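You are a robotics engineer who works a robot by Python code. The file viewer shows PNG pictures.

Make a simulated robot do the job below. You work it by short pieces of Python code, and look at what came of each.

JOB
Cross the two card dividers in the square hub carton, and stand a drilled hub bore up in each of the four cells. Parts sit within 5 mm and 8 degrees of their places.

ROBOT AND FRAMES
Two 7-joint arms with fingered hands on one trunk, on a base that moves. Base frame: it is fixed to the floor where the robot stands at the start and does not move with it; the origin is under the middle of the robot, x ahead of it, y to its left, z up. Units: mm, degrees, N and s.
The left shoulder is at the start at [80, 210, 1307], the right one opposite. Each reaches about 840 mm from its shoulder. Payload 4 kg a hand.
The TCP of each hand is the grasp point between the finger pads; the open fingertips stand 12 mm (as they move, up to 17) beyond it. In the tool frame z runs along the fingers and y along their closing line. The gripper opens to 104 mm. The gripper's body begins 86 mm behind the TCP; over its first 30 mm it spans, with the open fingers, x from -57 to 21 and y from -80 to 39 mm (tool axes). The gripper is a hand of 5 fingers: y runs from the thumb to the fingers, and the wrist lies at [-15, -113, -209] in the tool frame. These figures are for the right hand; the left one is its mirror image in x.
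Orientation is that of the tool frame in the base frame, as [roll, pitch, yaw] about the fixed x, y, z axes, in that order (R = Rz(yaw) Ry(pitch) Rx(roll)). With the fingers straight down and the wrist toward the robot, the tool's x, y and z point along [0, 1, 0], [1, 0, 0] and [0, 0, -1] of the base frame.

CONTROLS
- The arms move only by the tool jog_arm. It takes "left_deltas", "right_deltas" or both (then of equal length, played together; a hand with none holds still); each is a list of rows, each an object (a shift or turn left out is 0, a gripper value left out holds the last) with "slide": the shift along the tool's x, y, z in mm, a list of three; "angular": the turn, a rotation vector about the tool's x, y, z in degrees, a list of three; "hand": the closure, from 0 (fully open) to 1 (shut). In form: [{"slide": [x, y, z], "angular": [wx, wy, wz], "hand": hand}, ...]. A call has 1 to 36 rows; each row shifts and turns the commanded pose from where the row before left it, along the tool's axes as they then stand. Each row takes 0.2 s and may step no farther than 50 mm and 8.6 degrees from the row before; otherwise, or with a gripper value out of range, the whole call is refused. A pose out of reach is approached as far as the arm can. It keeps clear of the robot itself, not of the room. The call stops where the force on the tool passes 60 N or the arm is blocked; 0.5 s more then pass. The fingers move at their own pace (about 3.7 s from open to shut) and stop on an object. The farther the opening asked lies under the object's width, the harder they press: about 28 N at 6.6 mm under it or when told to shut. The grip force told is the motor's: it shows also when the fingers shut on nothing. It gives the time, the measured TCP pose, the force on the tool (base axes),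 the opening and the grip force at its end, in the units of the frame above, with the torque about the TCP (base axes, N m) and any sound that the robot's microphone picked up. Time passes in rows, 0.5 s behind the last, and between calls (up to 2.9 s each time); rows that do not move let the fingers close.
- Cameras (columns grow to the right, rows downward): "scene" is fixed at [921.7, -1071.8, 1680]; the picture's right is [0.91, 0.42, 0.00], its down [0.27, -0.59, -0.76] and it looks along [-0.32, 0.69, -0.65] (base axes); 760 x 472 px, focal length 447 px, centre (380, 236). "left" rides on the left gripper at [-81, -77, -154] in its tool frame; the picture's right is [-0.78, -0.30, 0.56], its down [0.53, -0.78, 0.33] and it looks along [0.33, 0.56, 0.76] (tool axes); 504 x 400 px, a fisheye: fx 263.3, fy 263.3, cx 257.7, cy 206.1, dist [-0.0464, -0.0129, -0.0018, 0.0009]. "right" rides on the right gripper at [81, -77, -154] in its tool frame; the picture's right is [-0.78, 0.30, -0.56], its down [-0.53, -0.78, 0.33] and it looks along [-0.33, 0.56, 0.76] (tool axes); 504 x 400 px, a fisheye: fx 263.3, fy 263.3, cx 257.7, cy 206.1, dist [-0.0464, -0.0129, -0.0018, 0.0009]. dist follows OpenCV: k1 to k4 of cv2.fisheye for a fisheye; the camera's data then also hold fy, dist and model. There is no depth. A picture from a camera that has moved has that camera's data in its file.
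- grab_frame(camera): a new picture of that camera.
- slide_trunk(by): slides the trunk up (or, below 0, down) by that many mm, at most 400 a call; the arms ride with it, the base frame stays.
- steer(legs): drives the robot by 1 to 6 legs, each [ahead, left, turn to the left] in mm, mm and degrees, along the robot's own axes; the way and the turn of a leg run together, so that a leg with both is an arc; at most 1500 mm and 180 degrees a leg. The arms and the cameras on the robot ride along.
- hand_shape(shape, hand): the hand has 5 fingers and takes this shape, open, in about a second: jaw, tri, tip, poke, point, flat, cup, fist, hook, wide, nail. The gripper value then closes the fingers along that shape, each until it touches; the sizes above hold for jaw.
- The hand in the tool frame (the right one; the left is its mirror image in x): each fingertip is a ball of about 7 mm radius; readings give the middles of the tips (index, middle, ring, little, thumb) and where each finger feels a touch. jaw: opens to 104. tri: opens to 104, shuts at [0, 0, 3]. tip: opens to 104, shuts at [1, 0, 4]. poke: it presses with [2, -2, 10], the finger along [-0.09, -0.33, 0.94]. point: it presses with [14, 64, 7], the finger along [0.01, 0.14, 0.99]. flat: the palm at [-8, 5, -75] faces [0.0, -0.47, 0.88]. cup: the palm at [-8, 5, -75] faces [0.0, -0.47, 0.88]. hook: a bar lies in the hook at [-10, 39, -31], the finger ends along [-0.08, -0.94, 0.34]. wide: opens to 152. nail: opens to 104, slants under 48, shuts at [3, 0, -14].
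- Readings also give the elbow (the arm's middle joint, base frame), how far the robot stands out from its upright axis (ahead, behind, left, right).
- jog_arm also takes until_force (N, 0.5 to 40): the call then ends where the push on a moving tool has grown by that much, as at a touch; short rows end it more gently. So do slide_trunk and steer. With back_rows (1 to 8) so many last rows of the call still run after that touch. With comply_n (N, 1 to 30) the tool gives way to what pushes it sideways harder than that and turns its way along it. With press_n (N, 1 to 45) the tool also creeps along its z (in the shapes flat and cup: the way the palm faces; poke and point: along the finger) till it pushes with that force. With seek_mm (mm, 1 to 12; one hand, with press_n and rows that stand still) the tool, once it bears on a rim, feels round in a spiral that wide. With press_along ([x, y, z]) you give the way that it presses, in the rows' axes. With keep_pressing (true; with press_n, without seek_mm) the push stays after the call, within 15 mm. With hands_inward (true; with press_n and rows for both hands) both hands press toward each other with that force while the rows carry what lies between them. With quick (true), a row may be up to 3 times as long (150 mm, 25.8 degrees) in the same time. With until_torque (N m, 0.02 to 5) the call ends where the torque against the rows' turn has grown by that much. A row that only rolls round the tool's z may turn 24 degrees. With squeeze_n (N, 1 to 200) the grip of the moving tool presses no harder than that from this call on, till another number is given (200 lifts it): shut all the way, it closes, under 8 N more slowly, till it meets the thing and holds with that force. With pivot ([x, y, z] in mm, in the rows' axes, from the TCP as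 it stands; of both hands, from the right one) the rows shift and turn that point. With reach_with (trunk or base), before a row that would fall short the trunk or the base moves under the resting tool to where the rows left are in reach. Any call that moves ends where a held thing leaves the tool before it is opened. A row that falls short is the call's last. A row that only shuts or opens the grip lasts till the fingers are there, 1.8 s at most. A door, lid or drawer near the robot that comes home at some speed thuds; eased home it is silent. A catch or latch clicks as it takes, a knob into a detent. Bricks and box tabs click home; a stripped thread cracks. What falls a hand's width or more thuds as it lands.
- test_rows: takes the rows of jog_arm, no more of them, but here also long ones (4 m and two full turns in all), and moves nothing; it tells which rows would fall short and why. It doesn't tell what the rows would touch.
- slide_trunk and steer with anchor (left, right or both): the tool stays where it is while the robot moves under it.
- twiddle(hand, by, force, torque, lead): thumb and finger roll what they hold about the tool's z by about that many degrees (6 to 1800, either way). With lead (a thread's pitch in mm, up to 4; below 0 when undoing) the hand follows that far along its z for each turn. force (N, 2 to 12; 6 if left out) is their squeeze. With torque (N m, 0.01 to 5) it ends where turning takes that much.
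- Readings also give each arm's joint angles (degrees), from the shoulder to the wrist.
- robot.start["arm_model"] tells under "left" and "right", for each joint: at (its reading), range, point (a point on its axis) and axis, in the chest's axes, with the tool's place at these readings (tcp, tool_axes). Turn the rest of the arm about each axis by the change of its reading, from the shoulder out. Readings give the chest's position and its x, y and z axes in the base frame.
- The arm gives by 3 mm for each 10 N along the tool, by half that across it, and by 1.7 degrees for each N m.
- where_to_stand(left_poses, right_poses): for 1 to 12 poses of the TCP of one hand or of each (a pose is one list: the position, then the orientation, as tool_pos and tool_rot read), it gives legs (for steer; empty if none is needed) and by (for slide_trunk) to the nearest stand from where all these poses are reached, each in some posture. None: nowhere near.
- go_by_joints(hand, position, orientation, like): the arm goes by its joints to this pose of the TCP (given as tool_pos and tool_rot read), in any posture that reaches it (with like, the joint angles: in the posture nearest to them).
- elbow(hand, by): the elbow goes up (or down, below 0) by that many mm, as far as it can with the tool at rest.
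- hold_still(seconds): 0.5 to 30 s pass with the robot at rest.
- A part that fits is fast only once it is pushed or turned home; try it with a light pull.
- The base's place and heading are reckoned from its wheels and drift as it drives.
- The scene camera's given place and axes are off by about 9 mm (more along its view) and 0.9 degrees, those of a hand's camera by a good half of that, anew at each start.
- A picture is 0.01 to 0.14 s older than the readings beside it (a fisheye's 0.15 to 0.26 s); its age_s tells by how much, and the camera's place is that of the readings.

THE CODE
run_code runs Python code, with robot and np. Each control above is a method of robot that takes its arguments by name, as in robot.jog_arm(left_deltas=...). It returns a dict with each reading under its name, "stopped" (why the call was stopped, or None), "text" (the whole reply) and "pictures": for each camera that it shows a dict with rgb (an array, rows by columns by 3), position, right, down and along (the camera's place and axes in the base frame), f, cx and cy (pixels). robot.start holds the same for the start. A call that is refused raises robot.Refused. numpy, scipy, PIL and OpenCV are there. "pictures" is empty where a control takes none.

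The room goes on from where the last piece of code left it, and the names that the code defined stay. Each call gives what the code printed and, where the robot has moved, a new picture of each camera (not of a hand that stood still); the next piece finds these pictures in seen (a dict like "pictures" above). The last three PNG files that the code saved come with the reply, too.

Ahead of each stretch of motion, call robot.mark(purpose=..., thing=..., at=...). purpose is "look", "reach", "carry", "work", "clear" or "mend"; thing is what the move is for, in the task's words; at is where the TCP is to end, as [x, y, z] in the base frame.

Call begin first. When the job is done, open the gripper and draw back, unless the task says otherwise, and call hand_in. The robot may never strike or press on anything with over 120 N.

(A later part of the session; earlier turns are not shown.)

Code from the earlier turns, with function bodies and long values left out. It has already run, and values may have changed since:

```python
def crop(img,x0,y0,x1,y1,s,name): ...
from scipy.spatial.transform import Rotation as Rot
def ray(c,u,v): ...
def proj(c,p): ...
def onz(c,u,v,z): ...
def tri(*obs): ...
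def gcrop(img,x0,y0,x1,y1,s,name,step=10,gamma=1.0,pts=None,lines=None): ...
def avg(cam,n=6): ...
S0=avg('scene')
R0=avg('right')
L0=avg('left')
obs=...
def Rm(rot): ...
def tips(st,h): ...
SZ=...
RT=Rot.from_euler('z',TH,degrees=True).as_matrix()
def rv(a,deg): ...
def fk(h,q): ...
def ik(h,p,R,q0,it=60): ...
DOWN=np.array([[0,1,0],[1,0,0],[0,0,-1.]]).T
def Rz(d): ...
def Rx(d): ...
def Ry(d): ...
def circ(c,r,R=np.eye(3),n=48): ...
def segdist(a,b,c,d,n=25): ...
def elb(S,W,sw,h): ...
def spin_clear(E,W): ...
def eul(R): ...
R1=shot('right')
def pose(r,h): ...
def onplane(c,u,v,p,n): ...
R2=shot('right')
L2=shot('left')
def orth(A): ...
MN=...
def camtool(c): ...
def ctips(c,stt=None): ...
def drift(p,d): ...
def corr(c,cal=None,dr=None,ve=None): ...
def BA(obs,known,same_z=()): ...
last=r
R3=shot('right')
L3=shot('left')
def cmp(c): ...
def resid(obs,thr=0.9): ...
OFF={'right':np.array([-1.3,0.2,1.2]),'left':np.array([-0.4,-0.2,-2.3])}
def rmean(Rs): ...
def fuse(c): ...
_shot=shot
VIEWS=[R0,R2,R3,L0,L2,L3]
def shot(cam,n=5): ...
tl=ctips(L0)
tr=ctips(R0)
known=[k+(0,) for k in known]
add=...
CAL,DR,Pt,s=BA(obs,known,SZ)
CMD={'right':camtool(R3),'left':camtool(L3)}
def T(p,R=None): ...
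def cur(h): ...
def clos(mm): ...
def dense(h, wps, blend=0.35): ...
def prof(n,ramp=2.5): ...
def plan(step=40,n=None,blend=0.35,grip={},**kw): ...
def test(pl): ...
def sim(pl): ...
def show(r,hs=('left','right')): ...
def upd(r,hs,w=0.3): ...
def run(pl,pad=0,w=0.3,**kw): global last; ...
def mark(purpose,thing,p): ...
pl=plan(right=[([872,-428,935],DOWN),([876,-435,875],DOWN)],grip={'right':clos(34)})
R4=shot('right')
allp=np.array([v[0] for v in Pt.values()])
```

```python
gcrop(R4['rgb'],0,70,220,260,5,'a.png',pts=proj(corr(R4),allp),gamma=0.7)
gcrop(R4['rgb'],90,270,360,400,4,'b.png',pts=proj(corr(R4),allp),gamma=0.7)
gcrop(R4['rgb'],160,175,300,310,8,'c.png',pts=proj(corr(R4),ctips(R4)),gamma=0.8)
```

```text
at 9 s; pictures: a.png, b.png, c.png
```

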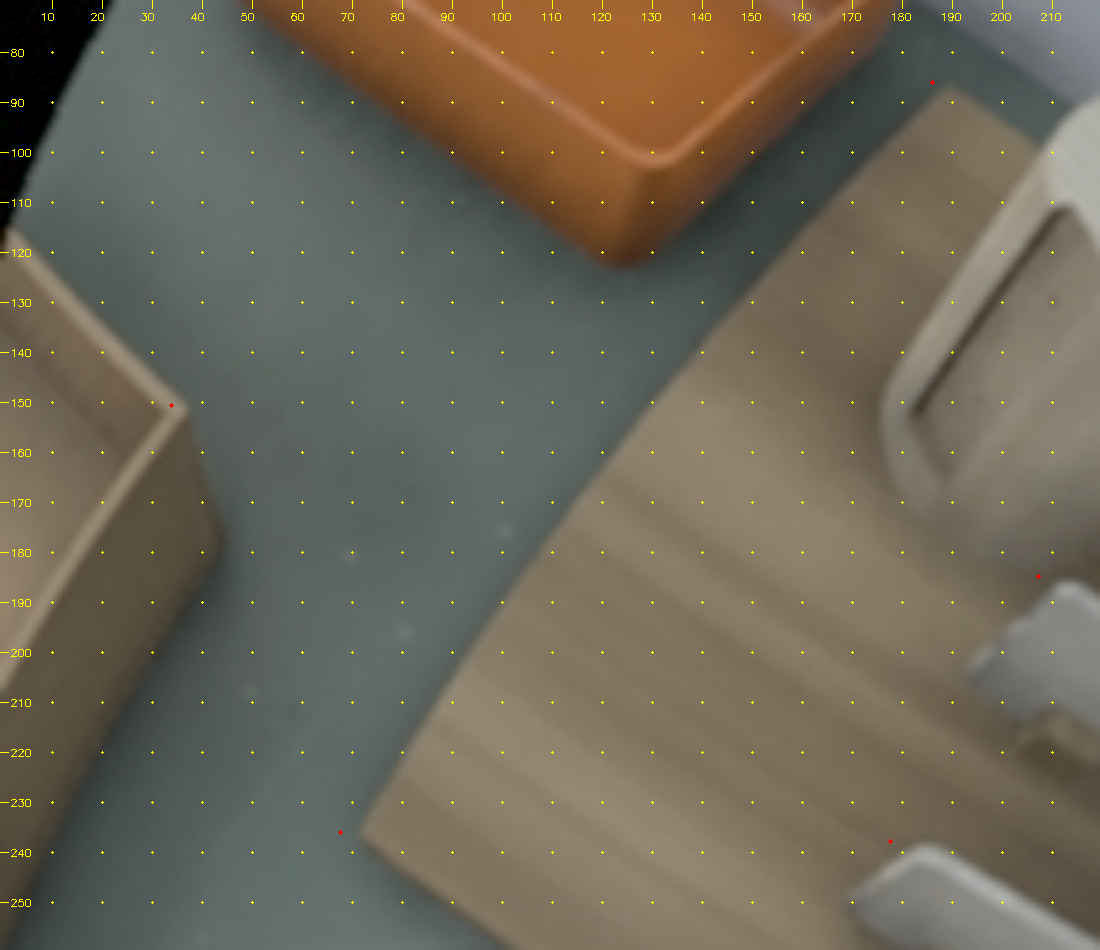

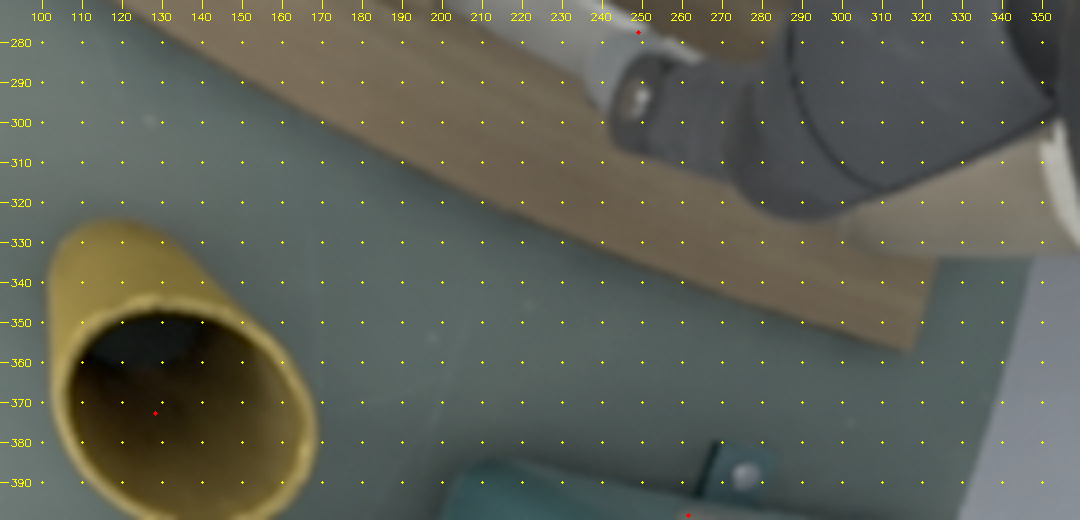

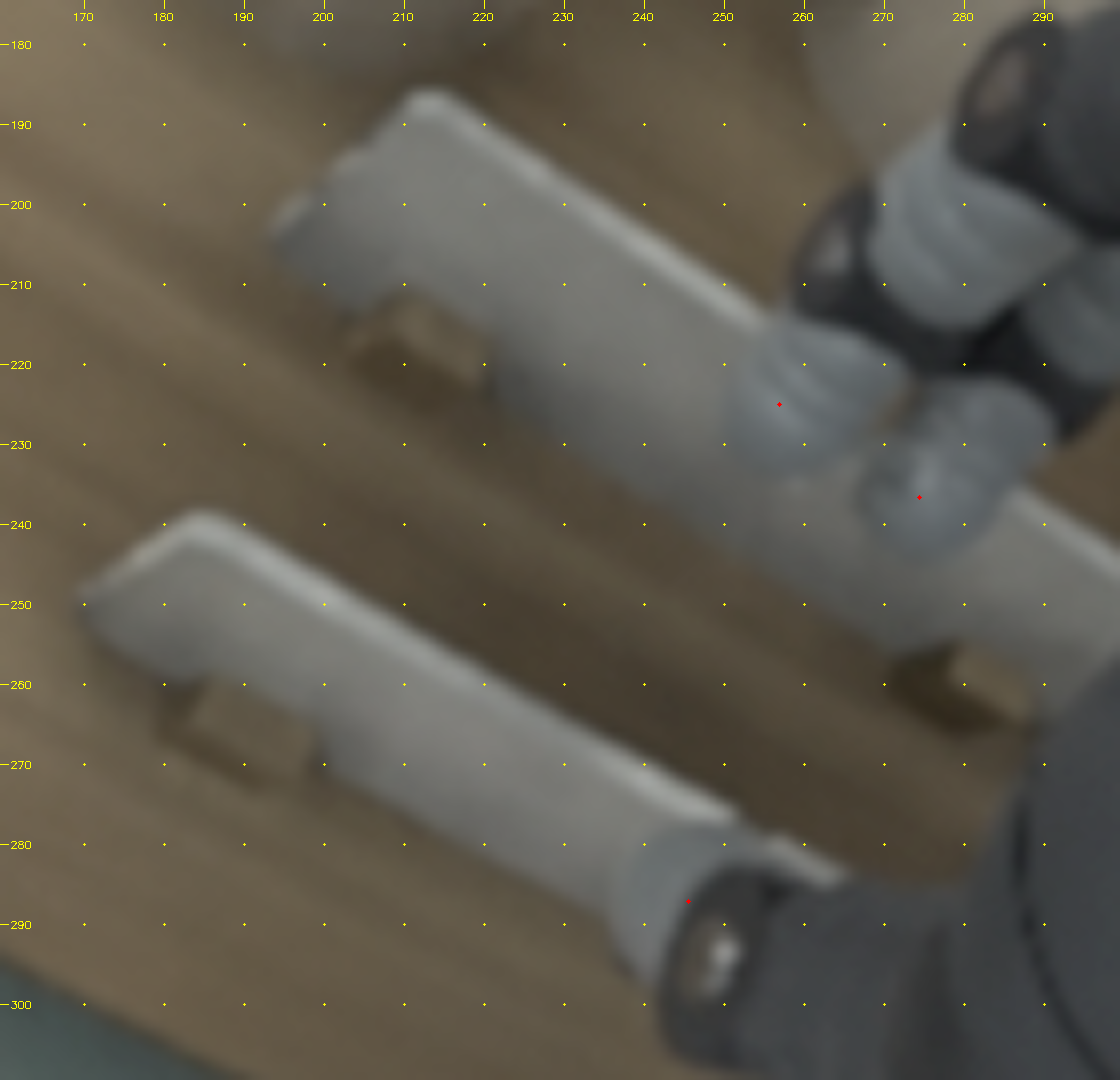

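```python
add={'FR':[(R4,37.7,151.3)],'boardNL':[(R4,71.7,236.2)],'boardFL':[(R4,189.3,86.5)],'h1':[(R4,241.5,113)],'h2':[(R4,326.3,150)],'d1L':[(R4,182.7,239.3)],'d2L':[(R4,211.8,186)],'d1slot':[(R4,253.5,278.5)]}
for k,v in add.items(): obs[k]=obs[k]+v
obs['boardNR']=[(S0,505,375),(R4,317.8,357.5)];SZ[3]=('boardNL','boardFL','boardNR')
obs['FRb']=[(S0,516.5,258.7),(R4,44.5,178.3)];SZ[2]=('NLb','NRb','tabNL','tabFL','FRb')
t4=ctips(R4);known+=[(R4,t4[0],258,226,.7,1),(R4,t4[1],274.7,236.7,.7,1),(R4,t4[4],245.5,287.3,.7,1)]
CAL,DR,Pt,s=BA(obs,known,SZ)
print({k:v.round(2) for k,v in CAL.items()},DR, np.abs(s.fun).max(), s.cost);resid(obs)
for c in VIEWS: print(c['name'],c.get('ve',np.zeros(1)).round(2),c['dt'].round(1))
for k,v in Pt.items(): print(k,(v[0]@RT).round(1),v[1])
c=corr(R4);z=Pt['d1L'][0][2]
for u,v in [(190,243.3),(220,260),(240,271),(262,283),(220,191),(250,212),(290,239)]: print((onz(c,u,v,z)@RT).round(1))
print('bottom',[(onz(c,u,v,Pt['boardNL'][0][2])@RT).round(1) for u,v in [(169,252.5),(210,276),(230,286),(193,205),(240,237.5),(260,249)]])
```

```text
{'scene': array([-9.  ,  3.64,  0.1 , -0.09,  0.5 ,  0.22]), 'right': array([-0.74, -3.67, -0.54, -0.58, -0.37, -0.79]), 'left': array([ 3.4 ,  0.99,  2.14,  0.07,  0.35, -0.06])} [-4.78575118 -0.15308555  0.19439661] 2.894454856370068 58.594752241566056
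NL right (113.3, 77) [-1.2 -0.5]
NR right (170.5, 103) [0.9 0.1]
right [ 0.4   0.37 -0.01 -0.03  0.03  0.07] [-1.3  1.4  1.7]
right [ 0.32  0.96 -0.43 -0.09  0.03 -0.08] [-2.3 -0.   0.4]
right [ 0.19 -0.47  0.52  0.06  0.02 -0.05] [ 0.2 -1.2  1.7]
left [-0.35  0.16  0.03 -0.05 -0.02 -0.05] [-1.3  1.  -2.1]
left [ 0.21 -0.07  0.01  0.04  0.02  0.04] [-0.6 -1.1 -3.3]
left [0.] [ 1.  -0.3 -2.2]
right [-1.42 -0.08 -0.11 -0.01 -0.13  0.03] [-1.   0.9  0.5]
NL [705.8 -69.6 819.2] [0.9 0.9 1.2]
FL [863.3 -69.8 819.3] [1.1 0.9 1.2]
FR [ 863.9 -227.9  819.1] [1.  0.8 1.1]
NR [ 705.2 -227.6  819.2] [0.8 0.8 1.2]
NLb [707.6 -70.7 760.9] [1.3 1.1 1.6]
NRb [ 706.1 -225.7  760.9] [1.2 1.1 1.6]
boardNL [ 831.5 -294.1  768. ] [1.  0.8 1.4]
redtop [818.3  29.8 869.7] [1.2 1.  1.4]
yeltop [ 763.8 -386.3  870.7] [1.  0.9 1.3]
h1 [ 998.1 -370.8  863.2] [1.5 0.9 1.3]
h2 [1043.8 -479.4  863.3] [1.8 1.2 1.3]
h3 [1004.7 -582.4  863.2] [1.7 1.6 1.3]
h4 [ 895.6 -590.1  863.2] [1.4 1.5 1.3]
mFL [ 778.9 -466.4  892. ] [1.1 1.1 1.3]
pin [ 668.3 -575.6 1000.4] [1.3 1.4 1.2]
d1slot [ 876.6 -462.9  823.3] [1.1 1.1 1.3]
d2slot [ 936.3 -462.8  823.3] [1.6 1.4 1.4]
d1L [ 875.4 -387.6  823.1] [1.1 0.9 1.4]
d2L [ 935.9 -388.5  823.3] [1.3 0.9 1.3]
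boardFL [1091.3 -293.5  768.1] [1.8 1.1 1.4]
tabNL [510.  593.3 760.9] [2.5 4.3 1.6]
btn [-113.2 -160.2  255.8] [3.7 3.  5.6]
sc1 [  42.6 -217.4  252.1] [2.5 2.4 4. ]
sc2 [ 181.9 -128.8  252.1] [1.9 2.1 4. ]
sc3 [219.6  47.3 252.1] [2.  2.3 4. ]
sc4 [128.1 183.3 252.1] [2.7 2.7 4. ]
tabFL [1125.4  588.9  760.8] [2.7 4.  1.6]
boardNR [ 831.  -633.4  768.2] [1.3 1.7 1.4]
FRb [ 863.  -226.2  760.9] [1.1 1.1 1.6]
[ 875.6 -394.8  823.1]
[ 876.4 -425.5  823.1]
[ 876.7 -447.3  823.1]
[ 876.6 -473.3  823.1]
[ 936.4 -397.9  823.1]
[ 935.8 -434.7  823.1]
[ 935.7 -489.1  823.1]
bottom [array([ 874.5, -390.7,  768. ]), array([ 874.4, -441.9,  768. ]), array([ 875.1, -468.1,  768. ]), array([ 936.5, -389.8,  768. ]), array([ 933.9, -457.4,  768. ]), array([ 934.9, -487.7,  768. ])]
at 9 s; pictures: none, as the robot has not moved
```

```python
def grip(h,g,n=1,**kw):
    global last
    r=robot.jog_arm(**{h+'_deltas':[{'hand':g}]+[{} for i in range(n-1)]},**kw);last=r;show(r,(h,));upd(r,(h,),0.1);return r
pl=plan(right=[([876.6,-438,815],DOWN)],grip={'right':clos(20)},step=20)
r=run(pl)
R5=shot('right')
def card(c,R,L=150,H=55,t=3,w=4,sgn=1):
    # R columns: length, normal, up ; c = centre ; slot on +up side if sgn>0
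    o=np.array([[-L/2,-H/2],[L/2,-H/2],[L/2,H/2],[w/2,H/2],[w/2,0],[-w/2,0],[-w/2,H/2],[-L/2,H/2],[-L/2,-H/2]])*[1,sgn]
    o=np.vstack([np.linspace(a,b,10) for a,b in zip(o,o[1:])])
    return [np.array(c)+np.stack([o[:,0],0*o[:,0]+s*t/2,o[:,1]],1)@R.T for s in (-1,1)]
def ov(c,Ls): return [proj(corr(c),np.array(l)@RT.T) for l in Ls]
gcrop(R5['rgb'],130,120,330,320,5,'a.png',lines=ov(R5,card([876.5,-463,795.5],np.eye(3))+card([936,-463,795.5],np.eye(3))),gamma=0.8)
```

```text
t 11.1 stopped None chest z 1216.7
right pos [ 874.7 -437.3  812.7] trk [ 876.6 -438.   815. ] drot [ 0.2 -0.  -0.3] F [ 0.2  0.2 -0.5] M [ 0.01 -0.   -0.04] open 20.1 gf 0.1 
   q [13.0, 30.7, 49.1, 79.8, -1.5, -69.7, -36.3] elb [ 523. -280.  954.] tips [[8.6, 17.2, 3.4], [-9.2, 16.7, 2.7], [-0.1, -17.8, 2.6]]
  * right joints allow a turn about the tool's z of [140.0, -100.0]
at 12 s; pictures: scene, right, a.png
```

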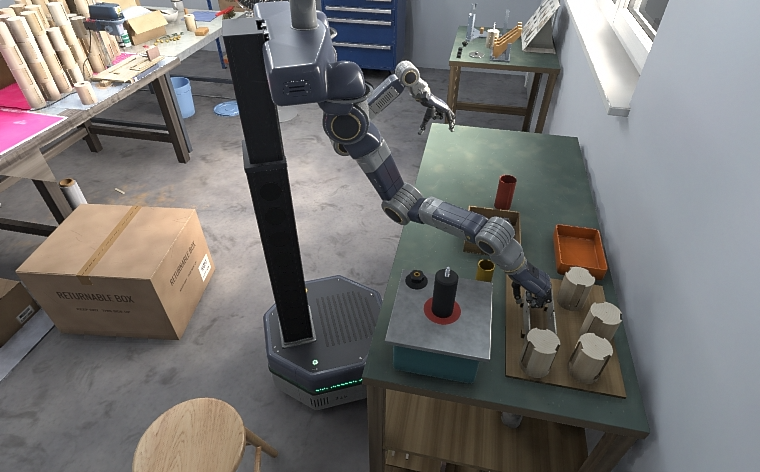

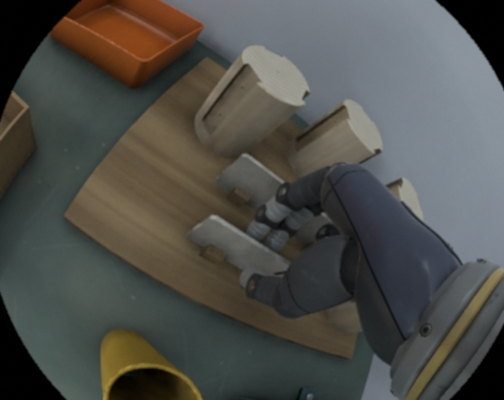

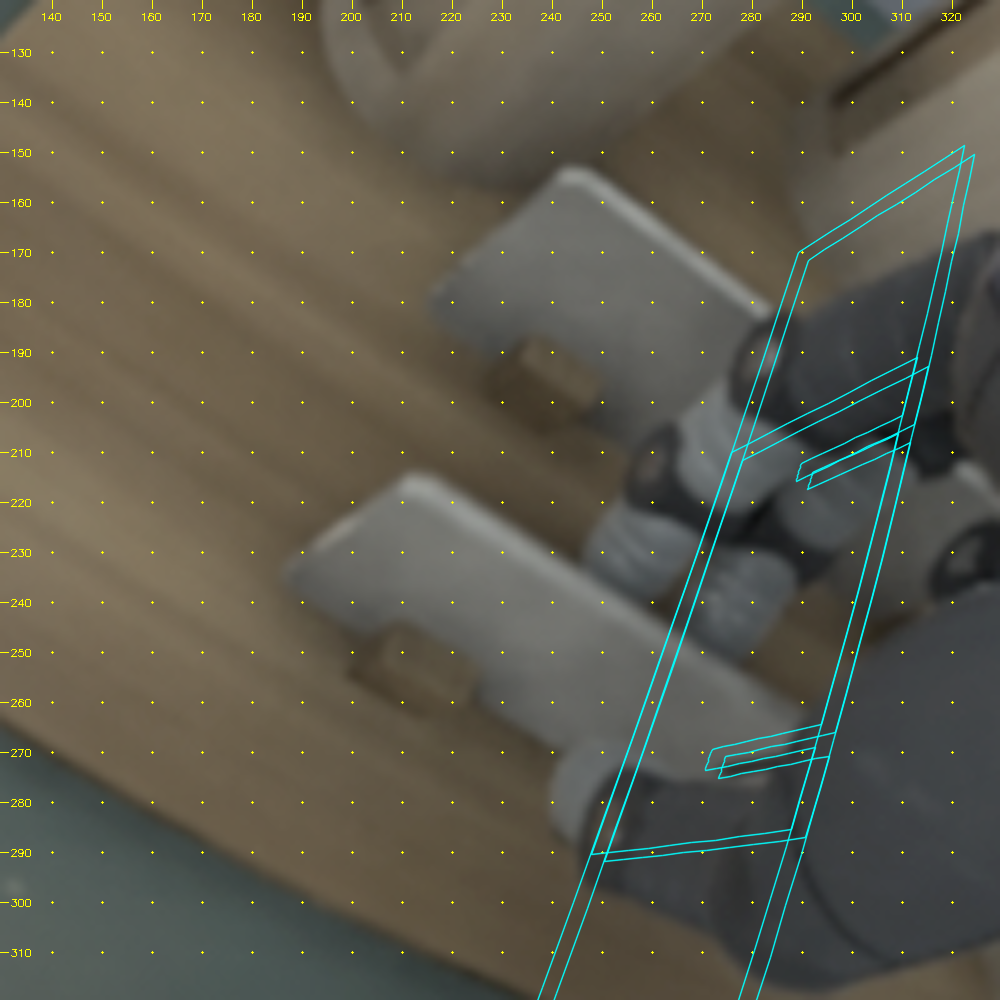

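```python
allp=np.array([v[0] for v in Pt.values()])
gcrop(R5['rgb'],170,135,310,300,7,'a.png',lines=ov(R5,card([876.5,-463,795.5],Rz(90))+card([936,-463,795.5],Rz(90))),gamma=0.8)
gcrop(R5['rgb'],180,35,430,235,4,'b.png',pts=proj(corr(R5),allp),gamma=0.8)
gcrop(R5['rgb'],0,90,150,240,6,'c.png',pts=proj(corr(R5),allp),gamma=0.8)
cmp(R5)
c=corr(R5);p,R=camtool(R5)
for u,v in [(211.5,215),(230,225.7),(250,238.3),(277,254.5)]: print((R.T@(onz(c,u,v,823.2)-p)).round(1))
```

```text
right read [ 947.2 -243.3  812.7] cam [ 946.6 -243.2  813.5] fk [ 945.4 -246.   814.1] drot [-0.02  0.02  0.03]
[47.9  2.6 -9.5]
[33.5  3.4 -9.6]
[16.8  3.5 -9.6]
[-7.5  3.9 -9.7]
at 12 s; pictures: a.png, b.png, c.png
```

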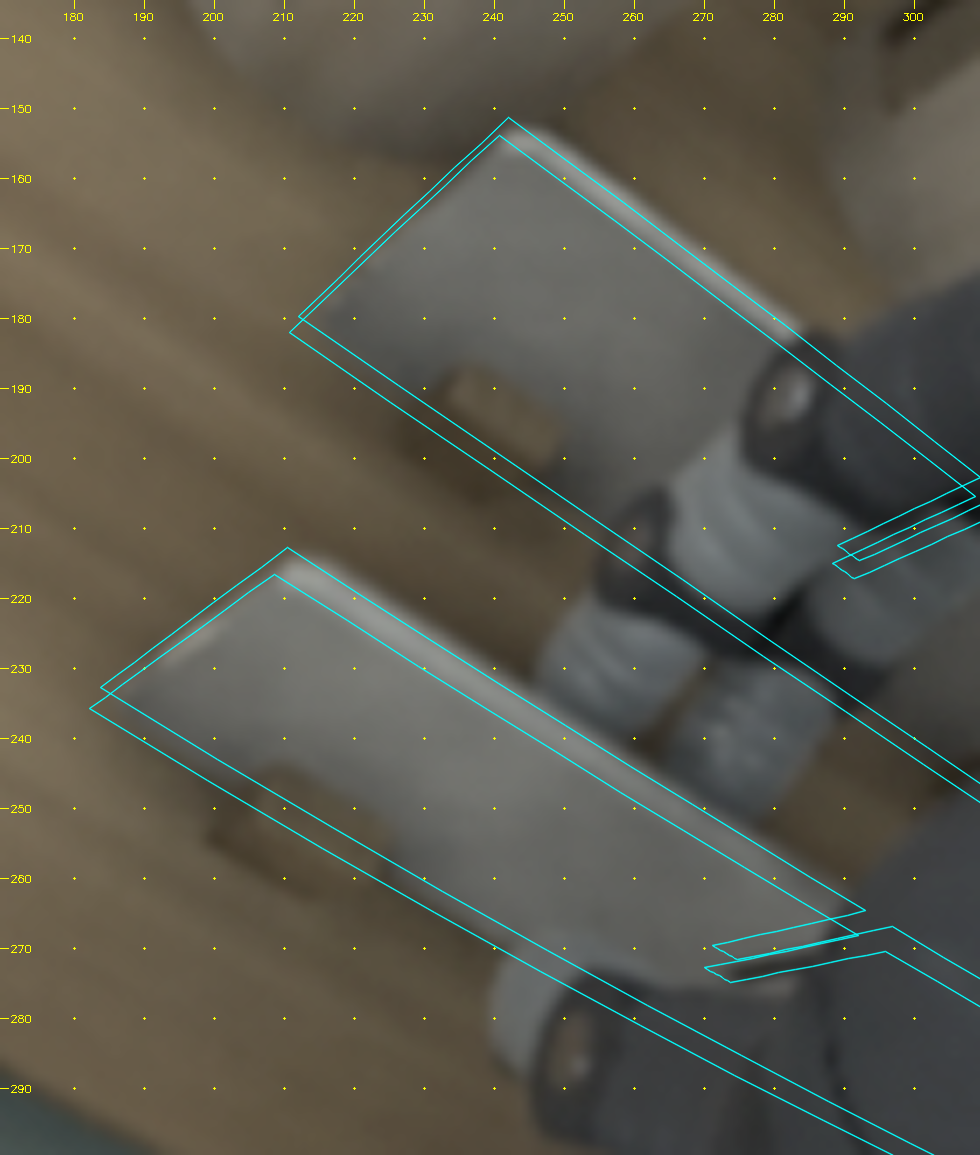

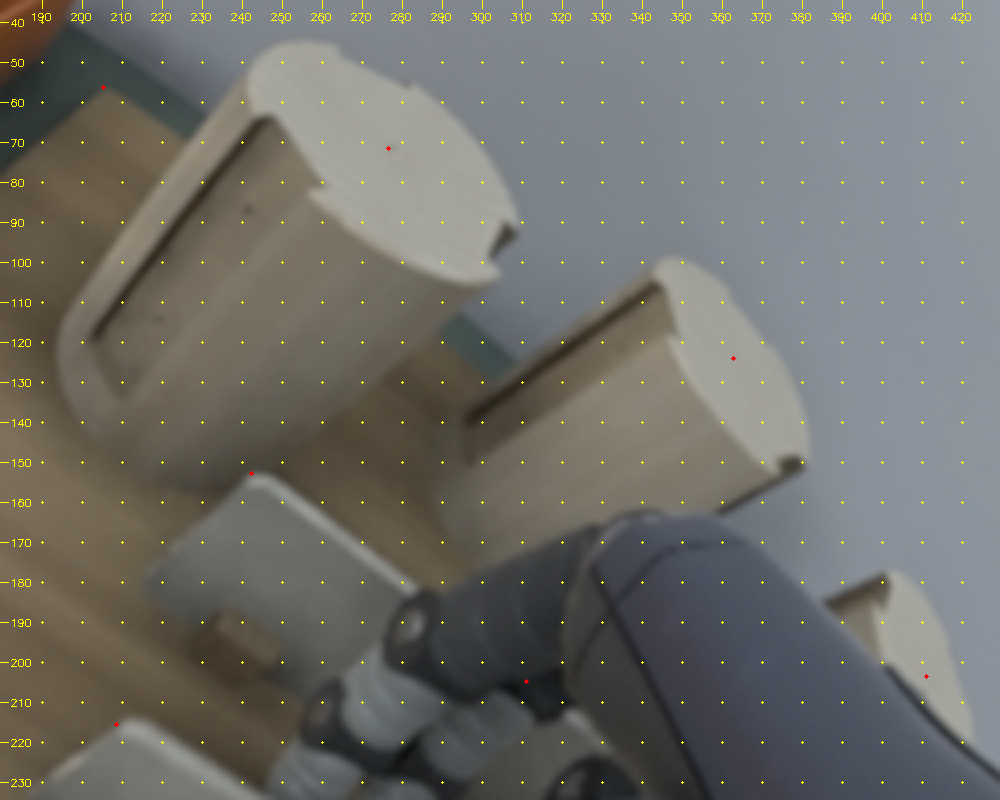

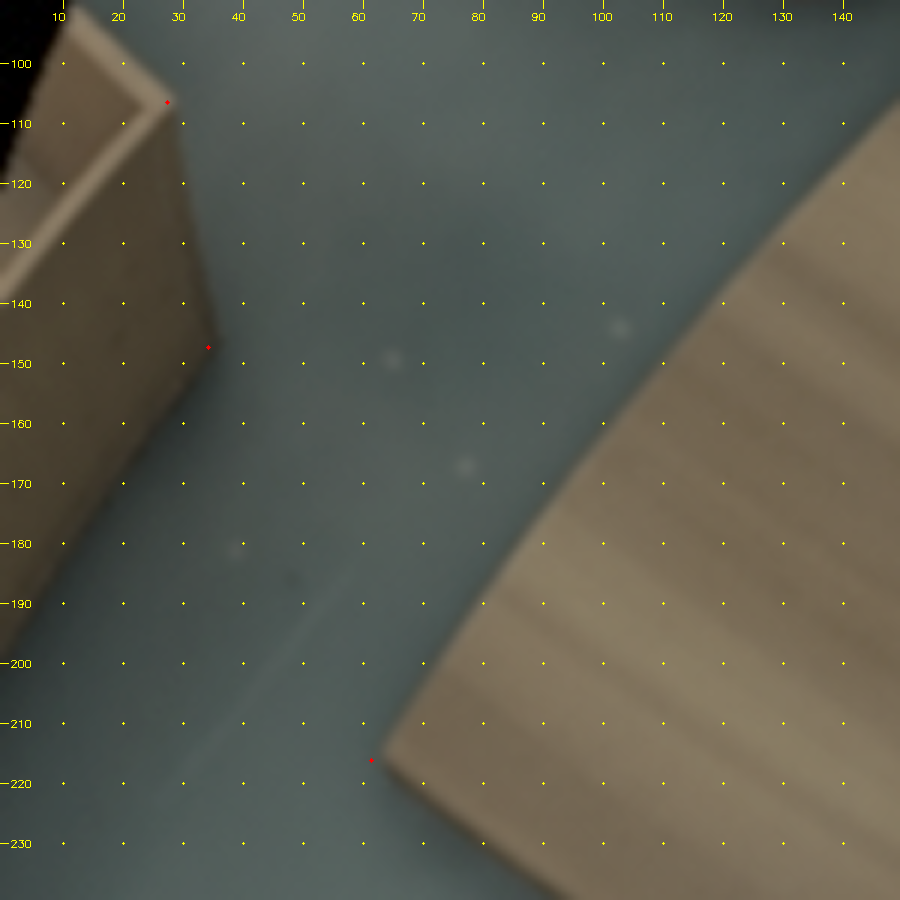

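```python
add={'FR':[(R5,28.8,106)],'boardNL':[(R5,63,215.3)],'boardFL':[(R5,206,56.3)],'h1':[(R5,277.7,71.3)],'d1L':[(R5,210.3,215.3)],'d2L':[(R5,242.3,153.3)],'FRb':[(R5,36.2,147.5)]}
for k,v in add.items(): obs[k]=obs[k]+v
obs['sp1']=[(R4,100.5,175.7),(R5,102.8,144)];obs['sp2']=[(R4,69.7,180.7),(R5,65,149.3)];obs['sp3']=[(R4,80.5,196),(R5,77,167)];obs['sp4']=[(R4,49.7,207.7),(R5,38.5,181)]
SZ[2]=SZ[2]+('sp1','sp2','sp3','sp4')
p,R=cur('right')
pl=plan(right=[(p+[2.7,0,0],R)],n=1,grip={'right':1.0})
r=run(pl,pad=5,squeeze_n=16)
R6=shot('right')
gcrop(R6['rgb'],170,135,310,300,7,'a.png',lines=ov(R6,card([876.5,-463.5,795.5],Rz(90),L=148)+card([936,-463.5,795.5],Rz(90),L=148)),gamma=0.8)
```

```text
t 13.2 stopped None chest z 1216.7
right pos [ 878.8 -436.5  813.1] trk [ 878.7 -437.8  814.3] drot [ 0.1 -0.  -0.2] F [-0.1  1.1  0.6] M [ 0.04 -0.04  0.  ] open 0.2 gf 16.2 
   q [13.3, 31.4, 48.8, 78.9, -2.0, -69.4, -36.2] elb [ 530. -282.  953.] tips [[8.0, 5.9, 3.3], [-9.4, 6.7, 3.1], [0.0, -7.3, 1.9]]
  * left_mean force [0.05, -0.11, 0.06]
  * right_mean force [0.06, 0.19, 0.07]
  * right_touch [[7.7, 1.5, 4.2], [-9.3, 2.1, 2.7], None, None, [-0.5, -2.3, 1.7]]
  * right joints allow a turn about the tool's z of [140.0, -100.0]
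at 13 s; pictures: scene, right, a.png
```

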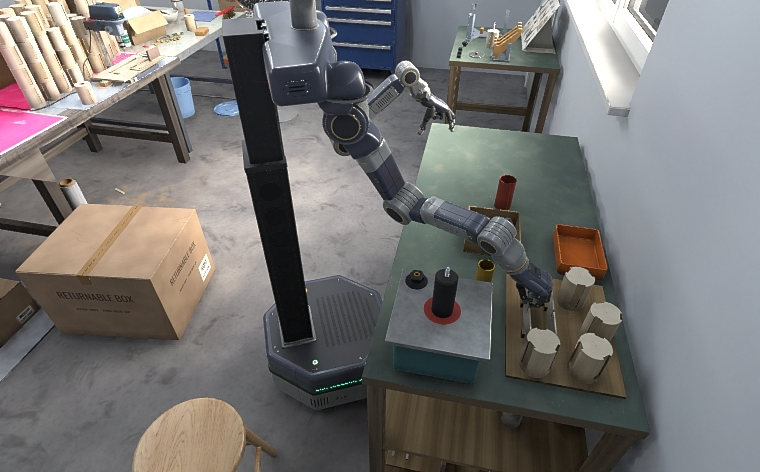

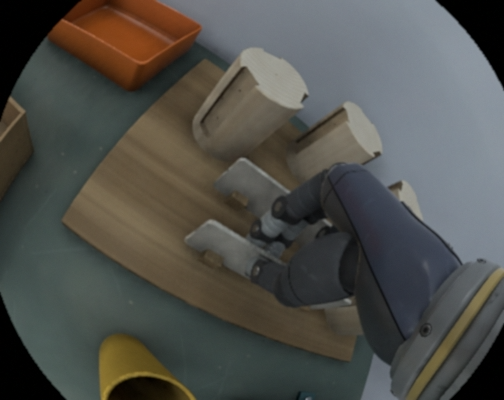

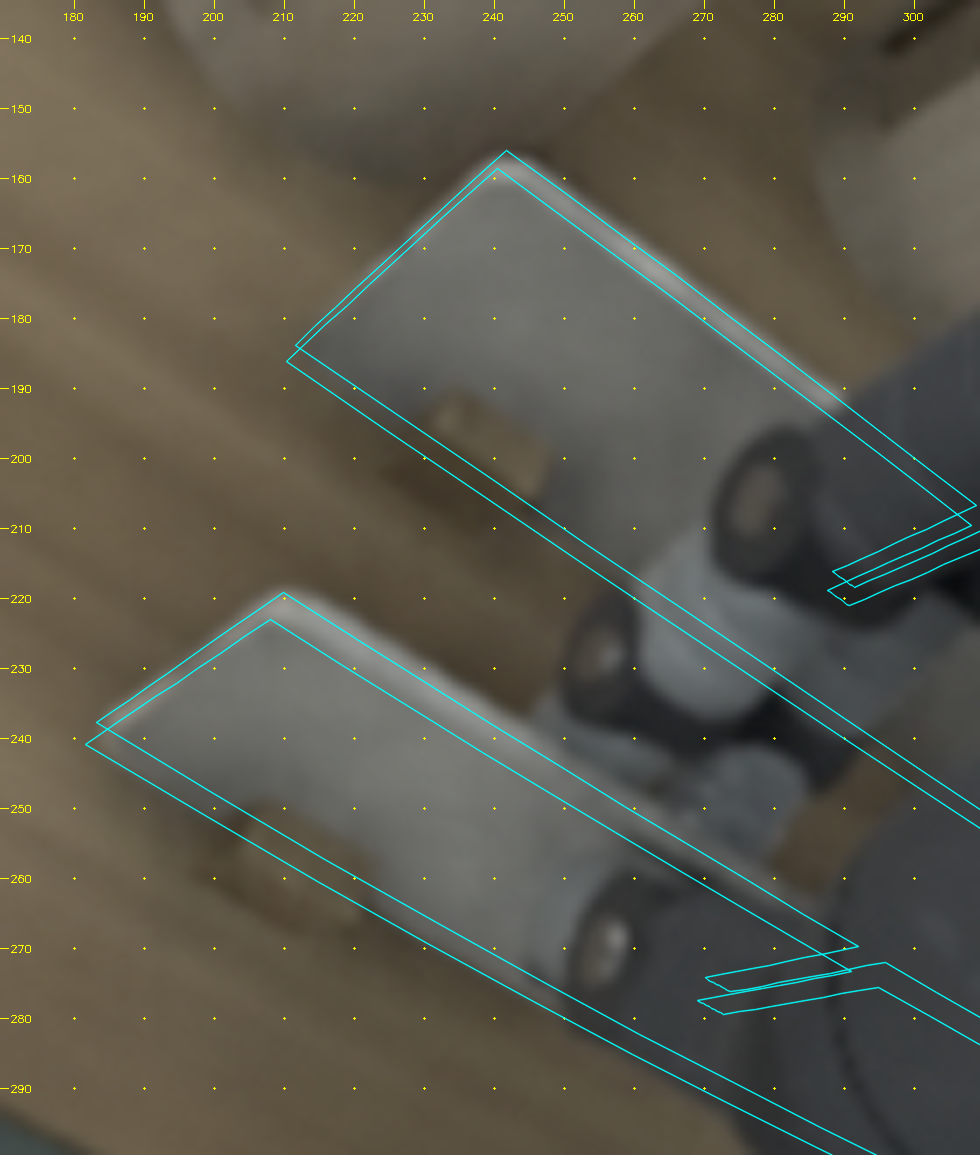

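```python
PSI=15
RH=Rz(PSI)@Rx(90)@DOWN;LH=Rz(PSI)@Rx(-90)@DOWN
PH=np.array([735,-130,1050.])
p,R=cur('right')
pL=PH+RH@[-56,0,36+60]
pl=plan(right=[(p+[0,0,75],R),([850,-385,985],Rz(3)@Rx(20)@DOWN),(PH,RH)],left=[(pL+[-40,90,0],Rz(18)@Rx(-65)@DOWN),(pL,LH)],grip={'left':clos(30)})
sim(pl);test(pl)
print([np.round(a[0]) for a in pl['right'][1]][:5])
```

```text
right 18 rows q [ -34.   29.   87.  103.   62. -101.   12.] elbow [ 442. -196.  955.] wrist [ 679. -361. 1035.] spindle 87 err 6.6
left 18 rows q [-18.  17.   8.  80.  83. -55.   8.] elbow [264.  47. 924.] wrist [546. 135. 979.] spindle 642 err 0.0
every row is in reach
left fingertips at the last pose, as now bent (base frame): [[755.0, 137.0, 1003.0], [757.0, 137.0, 985.0], [671.0, 159.0, 969.0], [666.0, 165.0, 958.0], [650.0, 84.0, 994.0]]
right fingertips at the last pose, as now bent (base frame): [[748.0, 33.0, 1058.0], [750.0, 33.0, 1041.0], [767.0, -28.0, 1025.0], [770.0, -34.0, 1014.0], [739.0, 26.0, 1050.0]]
[array([ 879., -437.,  822.]), array([ 879., -437.,  845.]), array([ 878., -436.,  883.]), array([ 871., -422.,  916.]), array([ 861., -405.,  948.])]
at 13 s; pictures: scene
```

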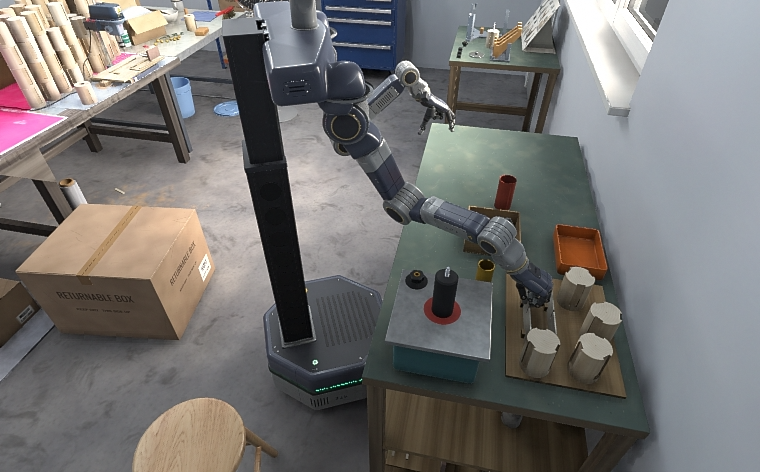

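```python
def prof(n,ramp=4):
    k=np.arange(n)+0.5;v=np.minimum(1,np.minimum(k,n-k)/ramp);return np.cumsum(v)/v.sum()
mark('carry','card divider',PH)
pl=plan(right=[(p+[0,0,75],R),([850,-385,985],Rz(3)@Rx(20)@DOWN),(PH,RH)],left=[(pL+[-40,90,0],Rz(18)@Rx(-65)@DOWN),(pL,LH)],grip={'left':clos(30)})
r=run(pl)
R7=shot('right');L7=shot('left');cmp(R7);cmp(L7)
```

```text
t 18.2 stopped None chest z 1217.2
right pos [ 734.5 -129.5 1051.7] trk [ 735. -130. 1050.] drot [0.1 0.1 0. ] F [ 0.1 -0.  -0.5] M [-0.01  0.01 -0.02] open 0.0 gf 16.0 
   q [-13.7, 10.2, 52.6, 103.2, 78.8, -82.2, 19.4] elb [ 410. -293.  922.] tips [[8.0, 5.9, 3.3], [-9.4, 6.7, 3.1], [-1.4, -7.5, 2.5]]
left pos [708.6 -36.  993.4] trk [710.2 -37.3 994. ] drot [0.  0.1 0. ] F [ 0.6  0.2 -1. ] M [-0.02  0.01  0.05] open 29.0 gf 0.0 
   q [-18.0, 16.4, 7.8, 80.6, 83.0, -55.5, 8.3] elb [262.  51. 926.] tips [[-9.3, 22.8, 4.0], [9.3, 22.1, 3.8], [-0.4, -23.2, 3.1]]
  * right_touch [[7.9, 0.9, 4.3], [-9.2, 1.5, 3.8], None, None, [-0.3, -1.4, 3.0]]
  * left joints allow a turn about the tool's z of [90.0, -150.0]
  * right joints allow a turn about the tool's z of [180.0, -100.0]
right read [ 745.3   28.  1051.7] cam [ 745.5   27.2 1052.2] fk [ 743.9   25.3 1052.8] drot [-0.07 -0.05  0.  ]
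left read [700.3 114.  993.4] cam [700.2 112.8 994.3] fk [697.5 112.4 994.3] drot [ 0.07  0.   -0.05]
at 18 s; pictures: scene, right, left
```

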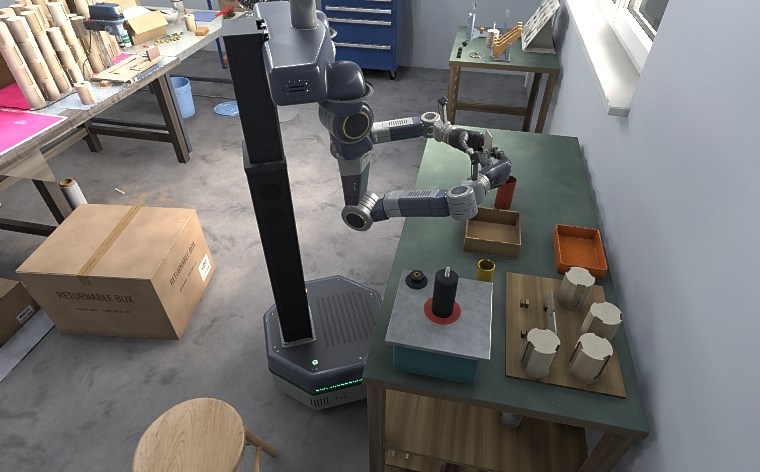

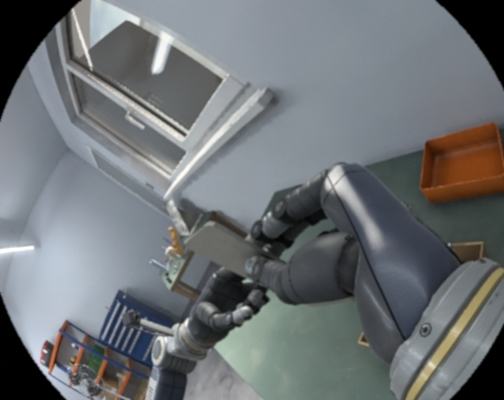

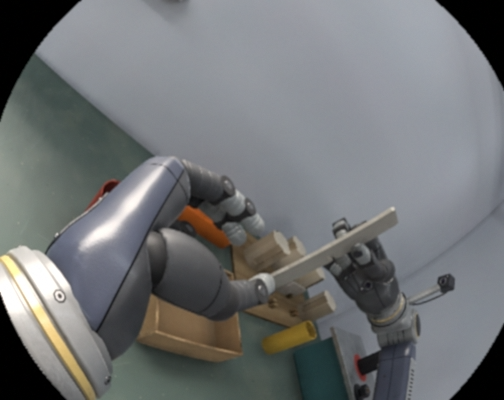

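```python
def tt(c):
    p,R=camtool(c);return p@RT,RT.T@R
p,R=tt(R7)
CR=np.diag([1,-1,-1.])
cl=card(p+R@[-26.5,0,17.5],R@CR,L=148,t=4,w=5)
gcrop(R7['rgb'],170,190,310,330,7,'a.png',lines=ov(R7,cl),gamma=0.6,pts=proj(corr(R7),np.vstack([ctips(L7),ctips(R7)])))
gcrop(L7['rgb'],220,190,420,330,6,'b.png',lines=ov(L7,cl),gamma=0.8,pts=proj(corr(L7),np.vstack([ctips(L7),ctips(R7)])))
gcrop(L7['rgb'],120,210,350,400,5,'c.png',gamma=0.8,pts=proj(corr(L7),allp))
```

```text
at 18 s; pictures: a.png, b.png, c.png
```

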